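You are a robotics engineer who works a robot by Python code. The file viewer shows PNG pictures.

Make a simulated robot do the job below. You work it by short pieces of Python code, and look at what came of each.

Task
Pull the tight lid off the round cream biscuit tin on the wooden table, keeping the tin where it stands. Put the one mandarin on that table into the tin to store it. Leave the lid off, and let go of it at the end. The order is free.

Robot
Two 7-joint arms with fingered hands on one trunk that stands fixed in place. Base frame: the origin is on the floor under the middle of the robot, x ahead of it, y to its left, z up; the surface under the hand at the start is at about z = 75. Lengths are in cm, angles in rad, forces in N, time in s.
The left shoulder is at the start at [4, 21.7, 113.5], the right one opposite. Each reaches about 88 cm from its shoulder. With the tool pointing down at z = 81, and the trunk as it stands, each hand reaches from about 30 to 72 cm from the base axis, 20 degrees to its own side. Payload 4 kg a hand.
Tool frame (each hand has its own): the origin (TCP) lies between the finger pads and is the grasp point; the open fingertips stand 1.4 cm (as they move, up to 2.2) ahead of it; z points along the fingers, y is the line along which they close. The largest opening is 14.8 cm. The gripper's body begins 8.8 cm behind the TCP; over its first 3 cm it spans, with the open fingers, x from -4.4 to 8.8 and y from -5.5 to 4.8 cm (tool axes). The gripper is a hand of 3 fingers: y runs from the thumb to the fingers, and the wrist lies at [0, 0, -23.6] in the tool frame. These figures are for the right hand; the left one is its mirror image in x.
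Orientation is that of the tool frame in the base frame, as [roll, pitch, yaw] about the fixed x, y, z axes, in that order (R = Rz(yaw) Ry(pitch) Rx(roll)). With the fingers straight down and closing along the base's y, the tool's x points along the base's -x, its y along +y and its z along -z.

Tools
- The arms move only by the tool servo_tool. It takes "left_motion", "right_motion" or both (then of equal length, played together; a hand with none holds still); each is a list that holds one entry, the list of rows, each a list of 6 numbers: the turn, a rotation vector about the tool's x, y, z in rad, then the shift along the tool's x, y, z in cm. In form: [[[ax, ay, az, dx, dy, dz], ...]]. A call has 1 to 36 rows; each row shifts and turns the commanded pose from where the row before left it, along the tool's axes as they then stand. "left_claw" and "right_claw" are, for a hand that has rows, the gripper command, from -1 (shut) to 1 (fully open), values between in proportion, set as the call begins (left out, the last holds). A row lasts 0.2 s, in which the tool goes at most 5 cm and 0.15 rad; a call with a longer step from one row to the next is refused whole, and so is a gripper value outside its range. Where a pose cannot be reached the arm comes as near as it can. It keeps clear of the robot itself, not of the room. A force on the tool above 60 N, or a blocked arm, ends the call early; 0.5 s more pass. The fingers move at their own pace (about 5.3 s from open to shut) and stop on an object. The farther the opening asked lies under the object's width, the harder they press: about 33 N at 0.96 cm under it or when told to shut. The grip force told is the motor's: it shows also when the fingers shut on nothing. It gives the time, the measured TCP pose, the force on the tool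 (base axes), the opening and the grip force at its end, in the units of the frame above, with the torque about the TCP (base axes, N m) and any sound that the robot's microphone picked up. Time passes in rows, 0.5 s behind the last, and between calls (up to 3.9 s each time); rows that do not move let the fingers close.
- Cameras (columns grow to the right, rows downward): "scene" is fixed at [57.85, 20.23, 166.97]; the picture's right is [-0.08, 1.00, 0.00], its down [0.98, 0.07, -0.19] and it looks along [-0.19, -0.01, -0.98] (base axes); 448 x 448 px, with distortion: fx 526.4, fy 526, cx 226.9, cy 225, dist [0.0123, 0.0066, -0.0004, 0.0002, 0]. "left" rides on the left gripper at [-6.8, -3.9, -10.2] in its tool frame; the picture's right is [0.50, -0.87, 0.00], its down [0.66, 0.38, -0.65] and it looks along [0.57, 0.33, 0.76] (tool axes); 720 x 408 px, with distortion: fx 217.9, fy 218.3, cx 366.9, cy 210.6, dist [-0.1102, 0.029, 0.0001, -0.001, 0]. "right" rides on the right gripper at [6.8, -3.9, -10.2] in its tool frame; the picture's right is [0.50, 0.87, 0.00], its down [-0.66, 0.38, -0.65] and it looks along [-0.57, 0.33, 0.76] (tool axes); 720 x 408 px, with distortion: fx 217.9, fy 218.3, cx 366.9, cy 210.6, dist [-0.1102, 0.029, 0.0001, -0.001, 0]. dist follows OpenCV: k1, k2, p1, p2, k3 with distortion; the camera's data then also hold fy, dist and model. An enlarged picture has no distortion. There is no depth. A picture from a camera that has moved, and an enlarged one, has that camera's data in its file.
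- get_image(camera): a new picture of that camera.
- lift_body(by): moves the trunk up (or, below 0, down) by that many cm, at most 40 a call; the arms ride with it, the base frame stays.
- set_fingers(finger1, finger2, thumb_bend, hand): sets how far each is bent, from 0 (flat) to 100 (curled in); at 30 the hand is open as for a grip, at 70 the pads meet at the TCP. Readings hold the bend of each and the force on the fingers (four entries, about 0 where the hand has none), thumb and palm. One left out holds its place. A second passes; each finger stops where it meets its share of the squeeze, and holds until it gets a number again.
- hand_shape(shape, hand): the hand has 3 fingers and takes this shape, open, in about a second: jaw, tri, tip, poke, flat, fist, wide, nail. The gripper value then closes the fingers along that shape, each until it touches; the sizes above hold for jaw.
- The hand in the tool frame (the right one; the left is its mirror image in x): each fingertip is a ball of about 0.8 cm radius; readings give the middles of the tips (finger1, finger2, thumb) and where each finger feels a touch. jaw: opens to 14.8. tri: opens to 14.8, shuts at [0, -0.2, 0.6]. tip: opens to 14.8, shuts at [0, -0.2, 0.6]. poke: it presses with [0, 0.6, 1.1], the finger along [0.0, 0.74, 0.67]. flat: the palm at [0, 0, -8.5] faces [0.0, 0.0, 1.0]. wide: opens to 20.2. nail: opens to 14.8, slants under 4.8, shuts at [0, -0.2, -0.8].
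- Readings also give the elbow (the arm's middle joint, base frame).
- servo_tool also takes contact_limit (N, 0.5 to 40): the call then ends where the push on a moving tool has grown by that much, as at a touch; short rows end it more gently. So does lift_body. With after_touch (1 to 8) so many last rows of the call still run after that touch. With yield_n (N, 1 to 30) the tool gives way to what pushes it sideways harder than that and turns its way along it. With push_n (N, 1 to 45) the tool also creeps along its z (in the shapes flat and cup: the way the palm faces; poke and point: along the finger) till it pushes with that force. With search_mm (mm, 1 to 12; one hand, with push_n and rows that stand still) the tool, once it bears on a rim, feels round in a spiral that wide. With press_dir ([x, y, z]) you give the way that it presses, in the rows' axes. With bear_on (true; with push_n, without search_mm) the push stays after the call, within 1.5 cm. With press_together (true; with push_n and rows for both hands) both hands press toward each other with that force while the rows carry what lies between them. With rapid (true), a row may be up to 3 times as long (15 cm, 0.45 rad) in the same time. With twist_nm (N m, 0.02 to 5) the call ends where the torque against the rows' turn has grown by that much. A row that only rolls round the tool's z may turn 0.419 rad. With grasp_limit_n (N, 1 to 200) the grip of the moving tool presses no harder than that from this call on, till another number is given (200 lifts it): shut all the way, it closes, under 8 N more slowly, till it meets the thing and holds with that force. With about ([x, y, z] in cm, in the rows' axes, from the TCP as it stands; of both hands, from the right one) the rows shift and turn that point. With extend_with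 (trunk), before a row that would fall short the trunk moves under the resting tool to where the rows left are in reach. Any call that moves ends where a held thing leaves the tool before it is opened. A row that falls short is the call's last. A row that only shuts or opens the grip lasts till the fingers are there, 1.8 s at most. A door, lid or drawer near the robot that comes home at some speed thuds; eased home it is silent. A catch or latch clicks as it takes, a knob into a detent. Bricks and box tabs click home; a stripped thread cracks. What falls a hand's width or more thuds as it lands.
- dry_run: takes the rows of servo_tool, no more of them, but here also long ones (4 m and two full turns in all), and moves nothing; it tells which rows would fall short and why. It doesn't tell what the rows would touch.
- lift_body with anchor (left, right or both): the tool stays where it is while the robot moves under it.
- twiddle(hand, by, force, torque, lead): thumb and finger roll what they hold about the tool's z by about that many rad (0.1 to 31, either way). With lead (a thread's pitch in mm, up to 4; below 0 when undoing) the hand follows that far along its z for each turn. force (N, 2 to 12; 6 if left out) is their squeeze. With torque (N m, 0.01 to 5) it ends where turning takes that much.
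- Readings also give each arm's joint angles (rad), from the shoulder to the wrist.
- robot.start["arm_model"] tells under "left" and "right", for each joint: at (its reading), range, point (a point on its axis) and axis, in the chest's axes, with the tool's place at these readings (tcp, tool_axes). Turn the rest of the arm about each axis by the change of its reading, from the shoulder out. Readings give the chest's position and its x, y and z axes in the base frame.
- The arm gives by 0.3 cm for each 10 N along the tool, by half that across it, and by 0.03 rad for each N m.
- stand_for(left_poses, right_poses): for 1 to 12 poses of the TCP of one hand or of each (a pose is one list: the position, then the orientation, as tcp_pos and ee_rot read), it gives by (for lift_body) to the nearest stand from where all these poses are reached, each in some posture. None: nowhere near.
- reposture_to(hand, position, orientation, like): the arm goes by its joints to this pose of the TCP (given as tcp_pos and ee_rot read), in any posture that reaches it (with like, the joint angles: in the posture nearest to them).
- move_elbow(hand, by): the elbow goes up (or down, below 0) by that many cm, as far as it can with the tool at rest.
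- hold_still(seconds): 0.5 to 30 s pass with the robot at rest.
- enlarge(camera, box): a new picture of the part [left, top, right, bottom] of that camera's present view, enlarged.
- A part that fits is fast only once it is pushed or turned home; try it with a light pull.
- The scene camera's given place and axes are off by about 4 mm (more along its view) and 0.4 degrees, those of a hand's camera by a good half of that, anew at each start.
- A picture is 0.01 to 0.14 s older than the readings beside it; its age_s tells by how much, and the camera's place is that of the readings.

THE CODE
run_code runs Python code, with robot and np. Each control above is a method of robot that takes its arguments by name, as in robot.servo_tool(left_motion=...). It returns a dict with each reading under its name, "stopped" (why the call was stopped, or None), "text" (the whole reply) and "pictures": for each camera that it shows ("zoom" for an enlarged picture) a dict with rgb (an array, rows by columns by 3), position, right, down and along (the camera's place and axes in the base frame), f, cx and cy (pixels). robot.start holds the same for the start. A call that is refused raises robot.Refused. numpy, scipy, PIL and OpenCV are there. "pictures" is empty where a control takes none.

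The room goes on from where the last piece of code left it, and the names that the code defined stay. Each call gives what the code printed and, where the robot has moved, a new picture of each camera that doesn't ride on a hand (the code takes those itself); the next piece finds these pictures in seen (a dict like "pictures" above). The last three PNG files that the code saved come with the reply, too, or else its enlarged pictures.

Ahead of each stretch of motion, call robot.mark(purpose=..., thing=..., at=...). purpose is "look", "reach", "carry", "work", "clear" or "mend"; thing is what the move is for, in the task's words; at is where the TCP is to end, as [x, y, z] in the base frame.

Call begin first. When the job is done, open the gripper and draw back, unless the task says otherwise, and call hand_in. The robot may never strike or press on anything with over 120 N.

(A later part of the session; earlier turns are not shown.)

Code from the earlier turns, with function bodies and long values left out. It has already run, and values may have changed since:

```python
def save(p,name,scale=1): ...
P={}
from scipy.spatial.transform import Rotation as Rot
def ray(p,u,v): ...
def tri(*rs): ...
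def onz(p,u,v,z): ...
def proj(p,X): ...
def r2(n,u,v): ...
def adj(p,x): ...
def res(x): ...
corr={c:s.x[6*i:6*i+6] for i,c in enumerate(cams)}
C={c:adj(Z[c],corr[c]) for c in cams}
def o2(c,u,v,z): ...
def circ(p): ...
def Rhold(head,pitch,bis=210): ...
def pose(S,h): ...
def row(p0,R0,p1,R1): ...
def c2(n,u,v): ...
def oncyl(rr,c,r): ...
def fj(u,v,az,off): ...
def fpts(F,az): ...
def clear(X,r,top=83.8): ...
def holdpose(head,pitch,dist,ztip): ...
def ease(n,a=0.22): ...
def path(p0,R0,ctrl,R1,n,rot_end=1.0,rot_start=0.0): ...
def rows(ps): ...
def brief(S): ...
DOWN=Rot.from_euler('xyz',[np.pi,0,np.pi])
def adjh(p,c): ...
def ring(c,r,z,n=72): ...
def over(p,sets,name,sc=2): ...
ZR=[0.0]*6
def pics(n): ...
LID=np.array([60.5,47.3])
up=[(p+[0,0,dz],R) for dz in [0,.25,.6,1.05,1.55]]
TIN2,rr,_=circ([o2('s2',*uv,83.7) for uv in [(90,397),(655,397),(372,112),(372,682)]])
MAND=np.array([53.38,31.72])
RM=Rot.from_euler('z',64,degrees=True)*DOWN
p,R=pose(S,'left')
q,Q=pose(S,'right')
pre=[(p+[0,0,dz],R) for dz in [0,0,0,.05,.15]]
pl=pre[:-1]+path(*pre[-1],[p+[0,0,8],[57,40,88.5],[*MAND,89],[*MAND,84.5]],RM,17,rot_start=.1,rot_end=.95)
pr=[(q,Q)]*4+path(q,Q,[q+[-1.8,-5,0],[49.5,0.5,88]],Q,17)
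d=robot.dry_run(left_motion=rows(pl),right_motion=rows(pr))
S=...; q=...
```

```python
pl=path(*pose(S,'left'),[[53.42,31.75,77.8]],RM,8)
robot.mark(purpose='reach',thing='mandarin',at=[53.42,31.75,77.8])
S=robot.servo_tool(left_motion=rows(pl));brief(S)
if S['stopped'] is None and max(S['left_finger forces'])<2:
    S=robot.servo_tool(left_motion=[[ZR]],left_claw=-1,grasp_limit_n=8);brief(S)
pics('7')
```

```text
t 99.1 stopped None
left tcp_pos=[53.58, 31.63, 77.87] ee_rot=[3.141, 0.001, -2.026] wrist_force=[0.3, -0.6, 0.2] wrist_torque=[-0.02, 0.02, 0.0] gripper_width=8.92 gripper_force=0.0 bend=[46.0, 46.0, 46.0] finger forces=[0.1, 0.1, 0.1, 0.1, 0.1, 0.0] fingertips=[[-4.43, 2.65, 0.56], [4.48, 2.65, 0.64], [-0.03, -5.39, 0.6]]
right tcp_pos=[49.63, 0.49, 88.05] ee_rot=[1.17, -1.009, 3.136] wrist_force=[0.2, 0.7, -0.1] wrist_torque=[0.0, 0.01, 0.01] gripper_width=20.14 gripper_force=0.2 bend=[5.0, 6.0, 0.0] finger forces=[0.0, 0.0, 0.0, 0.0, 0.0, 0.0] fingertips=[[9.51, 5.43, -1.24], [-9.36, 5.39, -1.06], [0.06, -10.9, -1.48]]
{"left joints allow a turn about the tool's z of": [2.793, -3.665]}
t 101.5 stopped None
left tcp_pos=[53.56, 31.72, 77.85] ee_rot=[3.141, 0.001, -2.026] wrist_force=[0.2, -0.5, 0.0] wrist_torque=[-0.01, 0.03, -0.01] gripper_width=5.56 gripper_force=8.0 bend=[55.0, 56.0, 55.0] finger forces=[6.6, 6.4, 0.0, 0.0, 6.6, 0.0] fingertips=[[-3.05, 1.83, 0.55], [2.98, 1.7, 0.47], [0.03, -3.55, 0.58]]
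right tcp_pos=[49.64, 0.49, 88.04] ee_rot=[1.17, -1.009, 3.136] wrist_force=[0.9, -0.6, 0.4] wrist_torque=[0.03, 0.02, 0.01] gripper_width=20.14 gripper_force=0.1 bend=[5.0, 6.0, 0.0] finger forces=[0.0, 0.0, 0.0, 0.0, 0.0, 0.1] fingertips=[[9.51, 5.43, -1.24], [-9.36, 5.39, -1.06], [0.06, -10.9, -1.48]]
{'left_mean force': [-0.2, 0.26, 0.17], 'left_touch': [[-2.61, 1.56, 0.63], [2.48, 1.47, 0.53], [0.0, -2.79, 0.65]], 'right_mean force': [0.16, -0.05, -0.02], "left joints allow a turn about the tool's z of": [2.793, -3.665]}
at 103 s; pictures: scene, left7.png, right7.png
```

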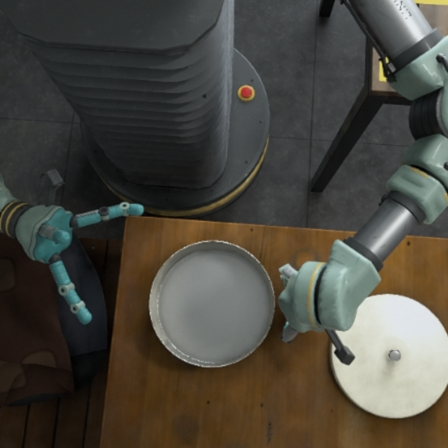

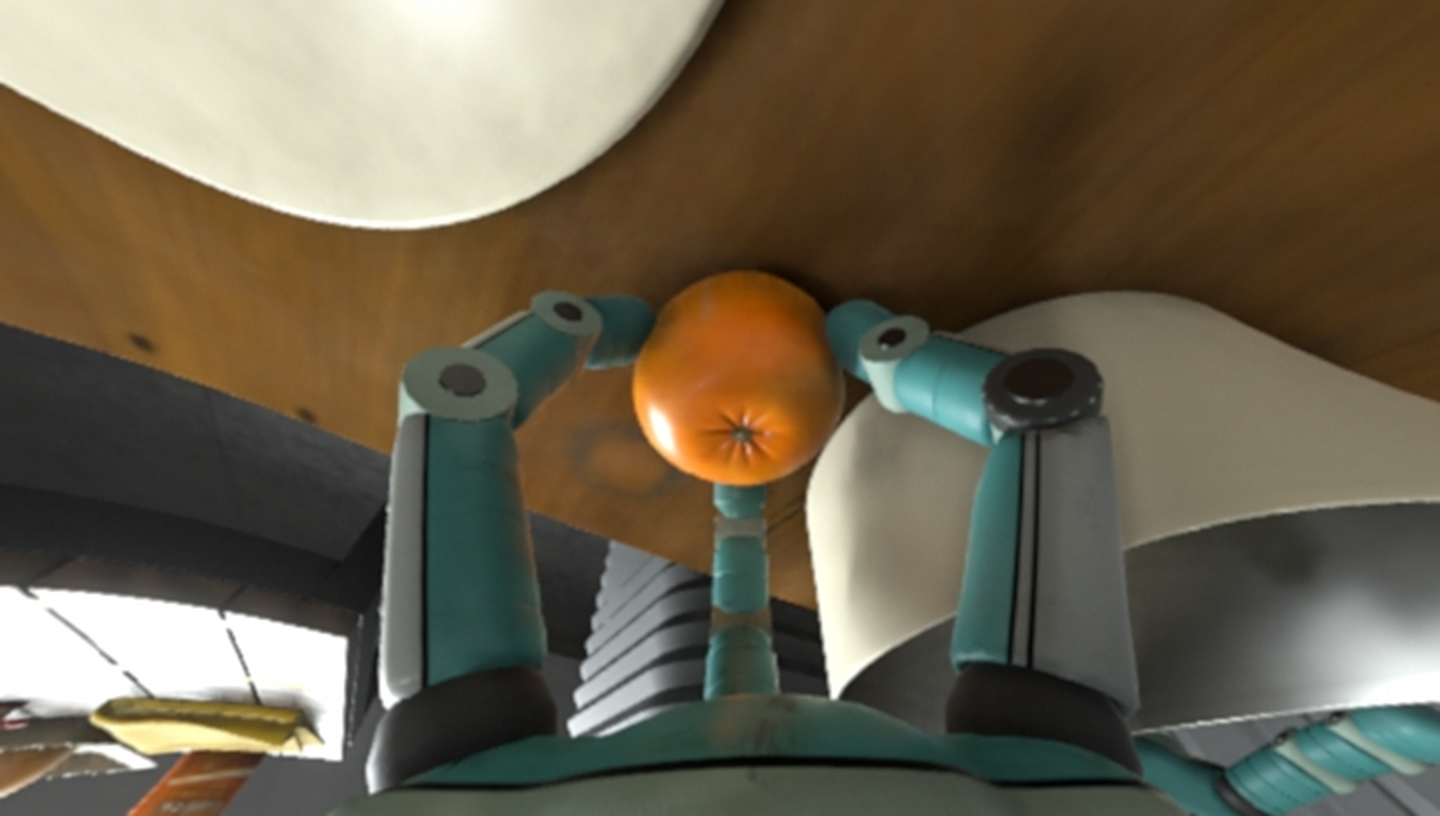

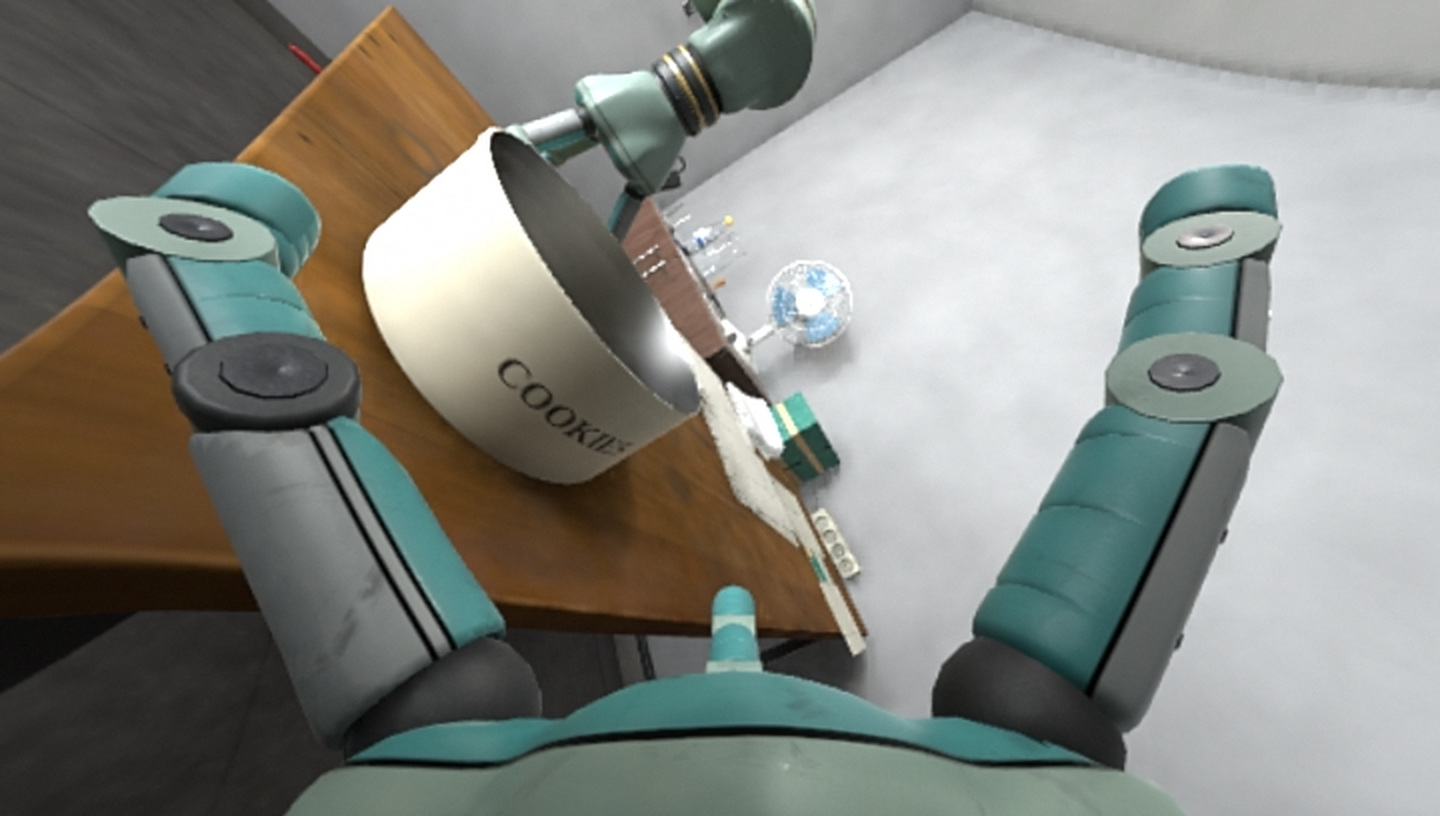

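```python
TIN2=np.array([54.4,16.9])
p,R=pose(S,'left')
pl=path(p,R,[p+[0,.3,9],p+[0,2.5,15],[54,24.3,98],[54.4,15,93],[*TIN2,87],[*TIN2,79.4]],RM,22)
cl=[np.hypot(np.linalg.norm(q[:2]-TIN2)-9.8,max(q[2]-.2-83.7,0))-3.15 for q,_ in pl];print(np.round(cl,1),max(q[2] for q,_ in pl))
d=robot.dry_run(left_motion=rows(pl));print(d['text'])
if 'fall short' not in d['text'] and min(cl)>1.7:
    robot.mark(purpose='carry',thing='mandarin',at=[*TIN2,78.0])
    S=robot.servo_tool(left_motion=rows(pl));brief(S)
    if S['stopped'] is None:
        S=robot.servo_tool(left_motion=[[[0,0,0,0,0,d] for d in [.3,.25,.2,.15,.15,.12,.12,.12,.12,.12,.12]]],contact_limit=2.5);brief(S)
    pics('8')
```

```text
[1.9 1.9 1.9 2.  2.1 2.1 2.3 2.9 3.7 4.6 5.3 6.  6.5 6.9 7.  7.  6.8 6.7
 6.6 6.6 6.6 6.6 6.6] 92.89789863613092
every row is in reach
left fingertips at the last pose, as now bent (base frame): [[54.2, 20.4, 78.8], [51.6, 14.9, 78.8], [57.6, 15.3, 78.8]]
t 113.0 stopped None
left tcp_pos=[54.37, 16.81, 79.48] ee_rot=[3.141, 0.001, -2.026] wrist_force=[0.4, -1.0, -1.4] wrist_torque=[0.02, 0.0, 0.01] gripper_width=5.51 gripper_force=8.3 bend=[55.0, 55.0, 55.0] finger forces=[6.3, 5.9, 0.0, 0.0, 6.6, 0.0] fingertips=[[-3.05, 1.83, 0.55], [3.13, 1.68, 0.55], [0.0, -3.54, 0.55]]
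right tcp_pos=[49.64, 0.43, 88.04] ee_rot=[1.169, -1.009, 3.136] wrist_force=[0.0, 0.6, -0.1] wrist_torque=[0.0, 0.01, -0.02] gripper_width=20.14 gripper_force=0.1 bend=[5.0, 6.0, 0.0] finger forces=[0.0, 0.0, 0.1, 0.0, 0.0, 0.0] fingertips=[[9.51, 5.43, -1.24], [-9.36, 5.39, -1.06], [0.06, -10.9, -1.48]]
{'left_touch': [[-2.63, 1.48, 0.57], [2.53, 1.47, 0.56], [0.0, -2.87, 0.62]], "left joints allow a turn about the tool's z of": [3.142, -3.316]}
t 115.8 stopped stopped in row 10 (left hand): the force on the tool changed by as much as was asked; the commanded pose now lies on the row's line, as far along as the tool got
left tcp_pos=[54.33, 16.82, 78.24] ee_rot=[3.141, 0.001, -2.026] wrist_force=[0.0, 0.4, 0.8] wrist_torque=[-0.04, 0.01, 0.02] gripper_width=5.44 gripper_force=8.3 bend=[55.0, 55.0, 55.0] finger forces=[6.6, 5.8, 0.0, 0.0, 7.0, 0.0] fingertips=[[-3.05, 1.83, 0.55], [3.13, 1.68, 0.55], [0.02, -3.39, 0.51]]
right tcp_pos=[49.66, 0.43, 88.04] ee_rot=[1.169, -1.009, 3.136] wrist_force=[0.1, -0.8, 0.4] wrist_torque=[-0.01, 0.01, 0.0] gripper_width=20.14 gripper_force=0.2 bend=[5.0, 6.0, 0.0] finger forces=[0.0, 0.0, 0.0, 0.0, 0.0, 0.1] fingertips=[[9.51, 5.43, -1.24], [-9.36, 5.39, -1.06], [0.06, -10.9, -1.48]]
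{'left_touch': [[-2.63, 1.52, 0.56], [2.5, 1.54, 0.58], [-0.04, -2.91, 0.59]], "left joints allow a turn about the tool's z of": [3.142, -3.316], 'stopped in row 10 (left hand)': "the force on the tool changed by as much as was asked; the commanded pose now lies on the row's line, as far along as the tool got"}
at 118 s; pictures: scene, left8.png, right8.png
```

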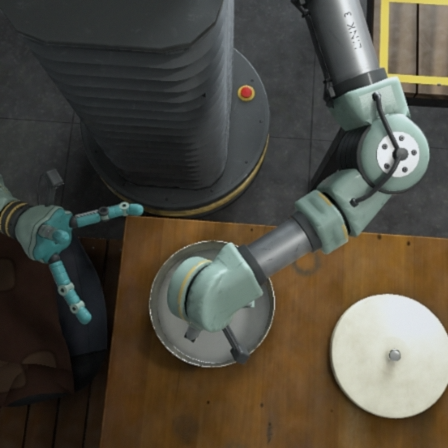

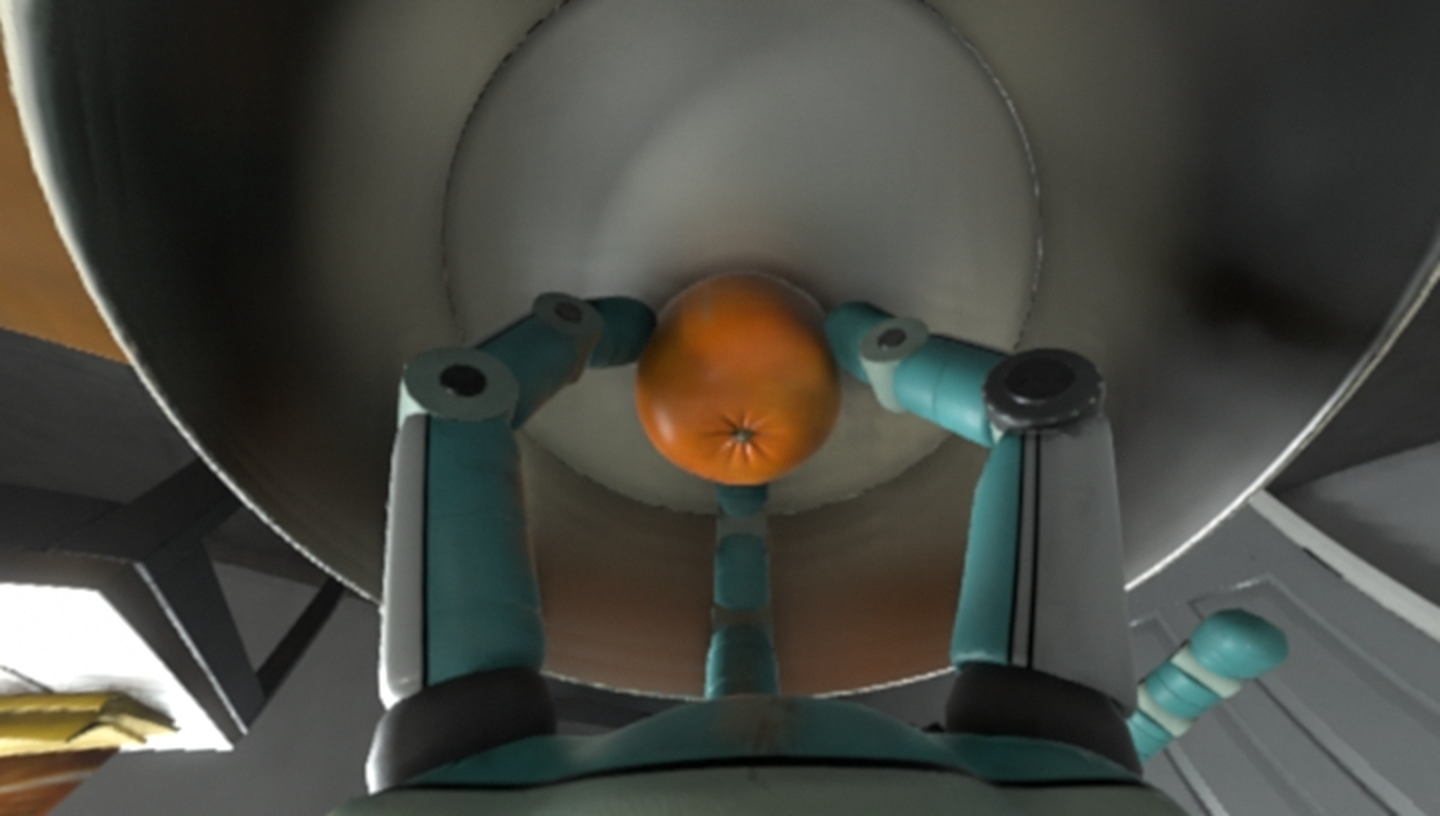

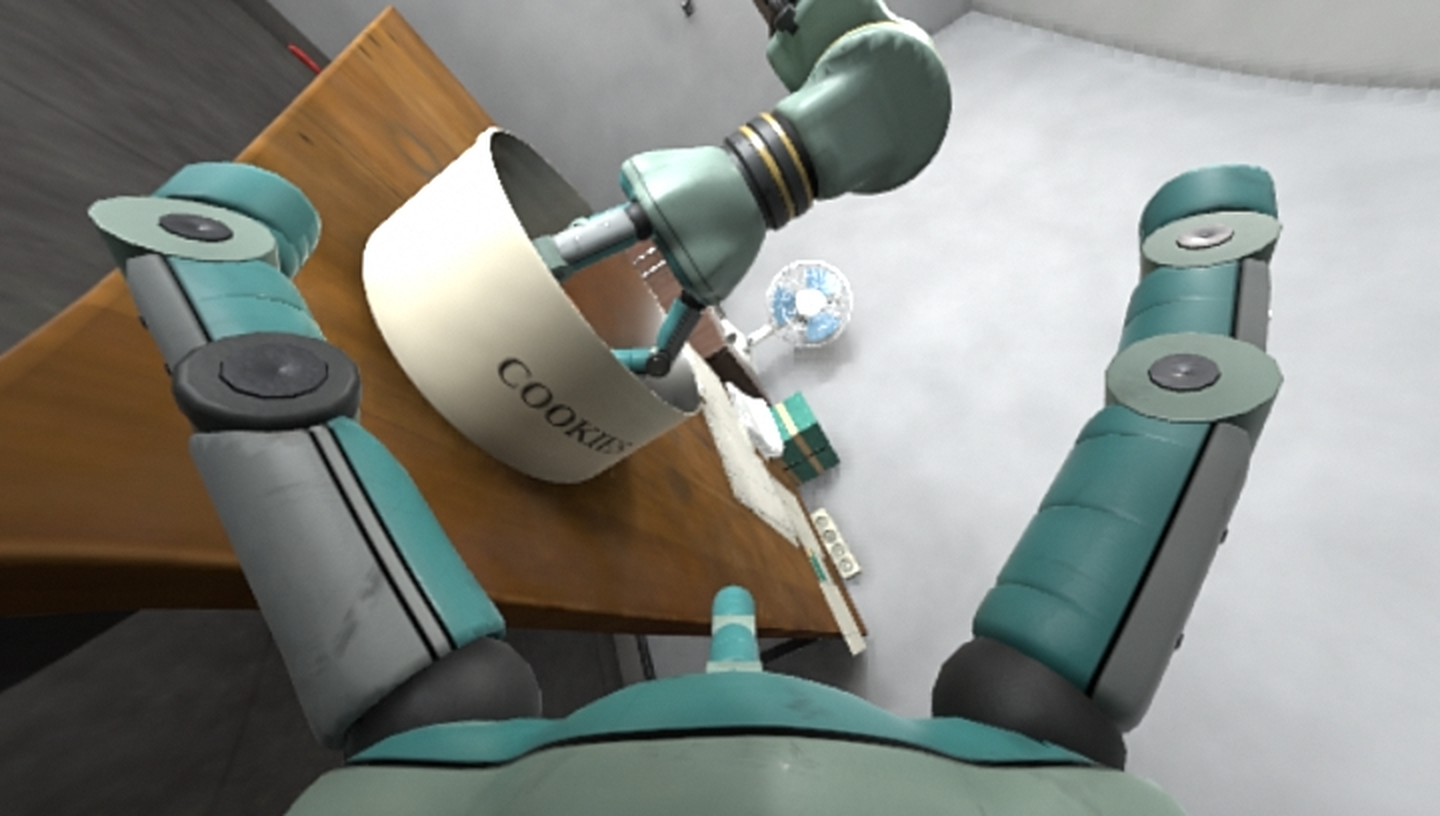

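```python
p,R=pose(S,'left')
END=[50,34,101]
pl=[(p,R)]*4+path(p,R,[p+[0,0,12],p+[0,0,18],[53.5,20,101],END],R,16)
print([q.round(1).tolist() for q,_ in pl[4:14]])
d=robot.dry_run(left_motion=rows(pl));print(d['text'])
if 'fall short' not in d['text']:
    robot.mark(purpose='clear',thing='mandarin',at=END)
    S=robot.servo_tool(left_motion=rows(pl),left_claw=0.35);brief(S)
    C['s3']=adj(robot.enlarge(camera='scene',box=[130,215,330,415])['pictures']['zoom'],corr['s']);save(C['s3'],'a.png',2)
    pics('9')
```

```text
[[54.3, 16.8, 78.2], [54.3, 16.8, 78.6], [54.3, 16.8, 79.8], [54.3, 16.8, 81.8], [54.3, 16.9, 84.5], [54.3, 17.0, 87.3], [54.2, 17.2, 90.1], [54.1, 17.8, 92.8], [53.8, 18.8, 95.3], [53.4, 20.5, 97.5]]
every row is in reach
left fingertips at the last pose, as now bent (base frame): [[49.9, 37.6, 100.3], [47.2, 32.1, 100.3], [53.1, 32.6, 100.4]]
t 127.9 stopped None
left tcp_pos=[50.28, 34.12, 100.92] ee_rot=[3.141, 0.001, -2.026] wrist_force=[-0.6, 0.6, -0.1] wrist_torque=[-0.02, -0.01, -0.01] gripper_width=9.74 gripper_force=0.0 bend=[43.0, 43.0, 45.0] finger forces=[0.0, 0.0, 0.0, 0.0, 0.1, 0.0] fingertips=[[-5.04, 2.82, 0.54], [5.04, 2.89, 0.65], [-0.02, -5.76, 0.6]]
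right tcp_pos=[49.64, 0.5, 88.04] ee_rot=[1.168, -1.008, 3.134] wrist_force=[-0.8, 0.5, -0.4] wrist_torque=[-0.01, 0.02, 0.0] gripper_width=20.14 gripper_force=0.1 bend=[5.0, 6.0, 0.0] finger forces=[0.0, 0.0, 0.0, 0.1, 0.0, 0.0] fingertips=[[9.51, 5.43, -1.24], [-9.36, 5.39, -1.06], [0.06, -10.9, -1.48]]
{"left joints allow a turn about the tool's z of": [2.618, -3.84]}
at 130 s; pictures: scene, a.png, left9.png, right9.png
```

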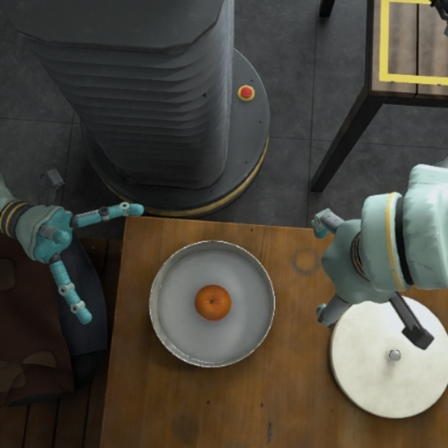

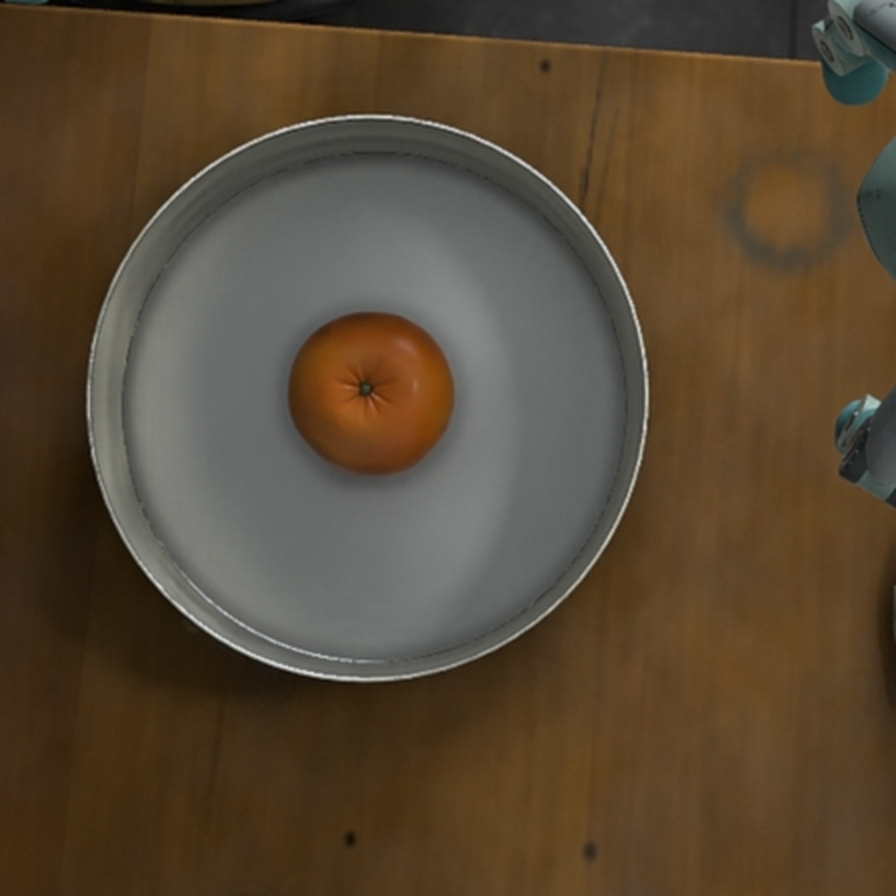

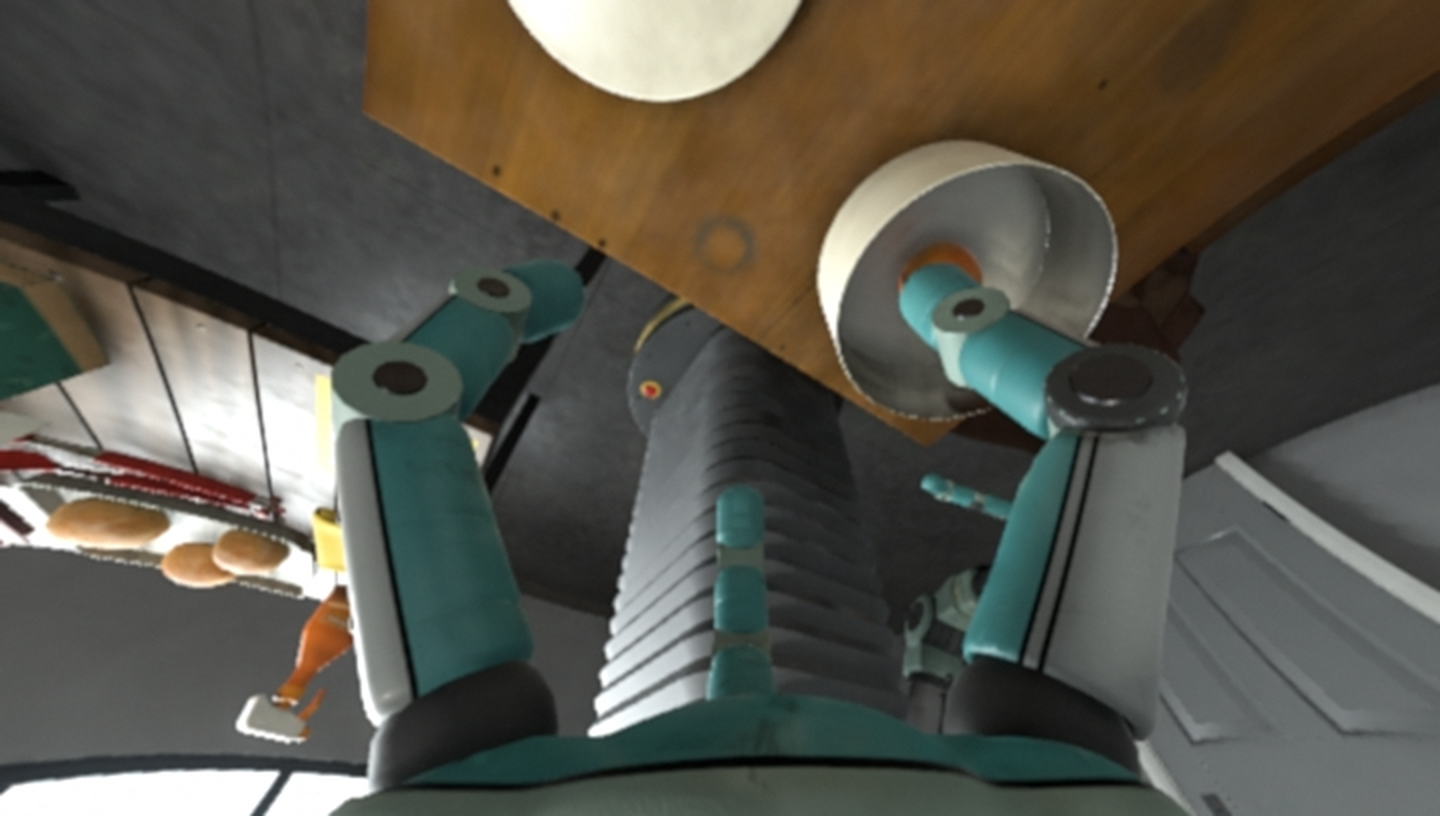

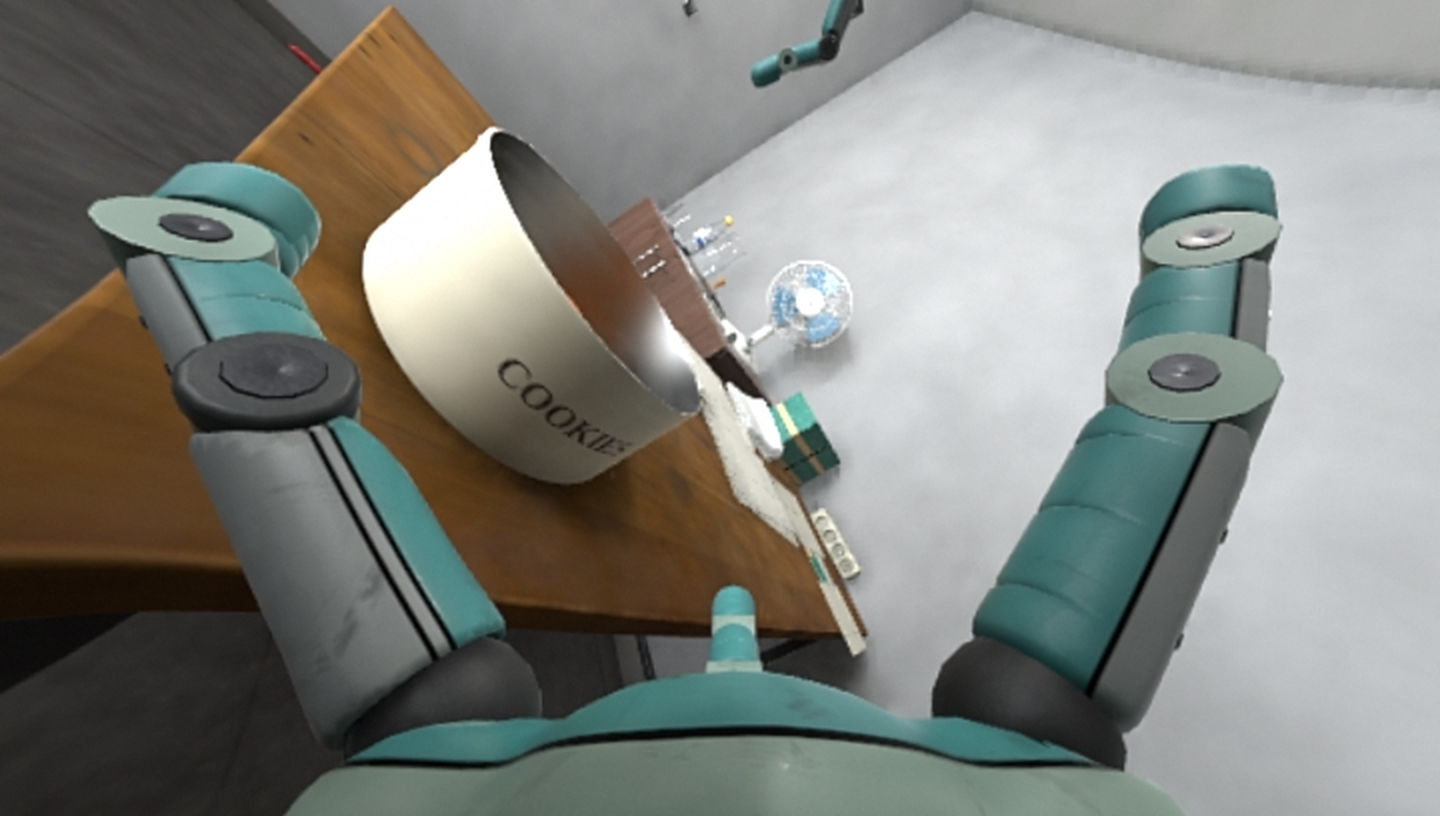

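Request:
hand_in()

```text
Handed in.
```

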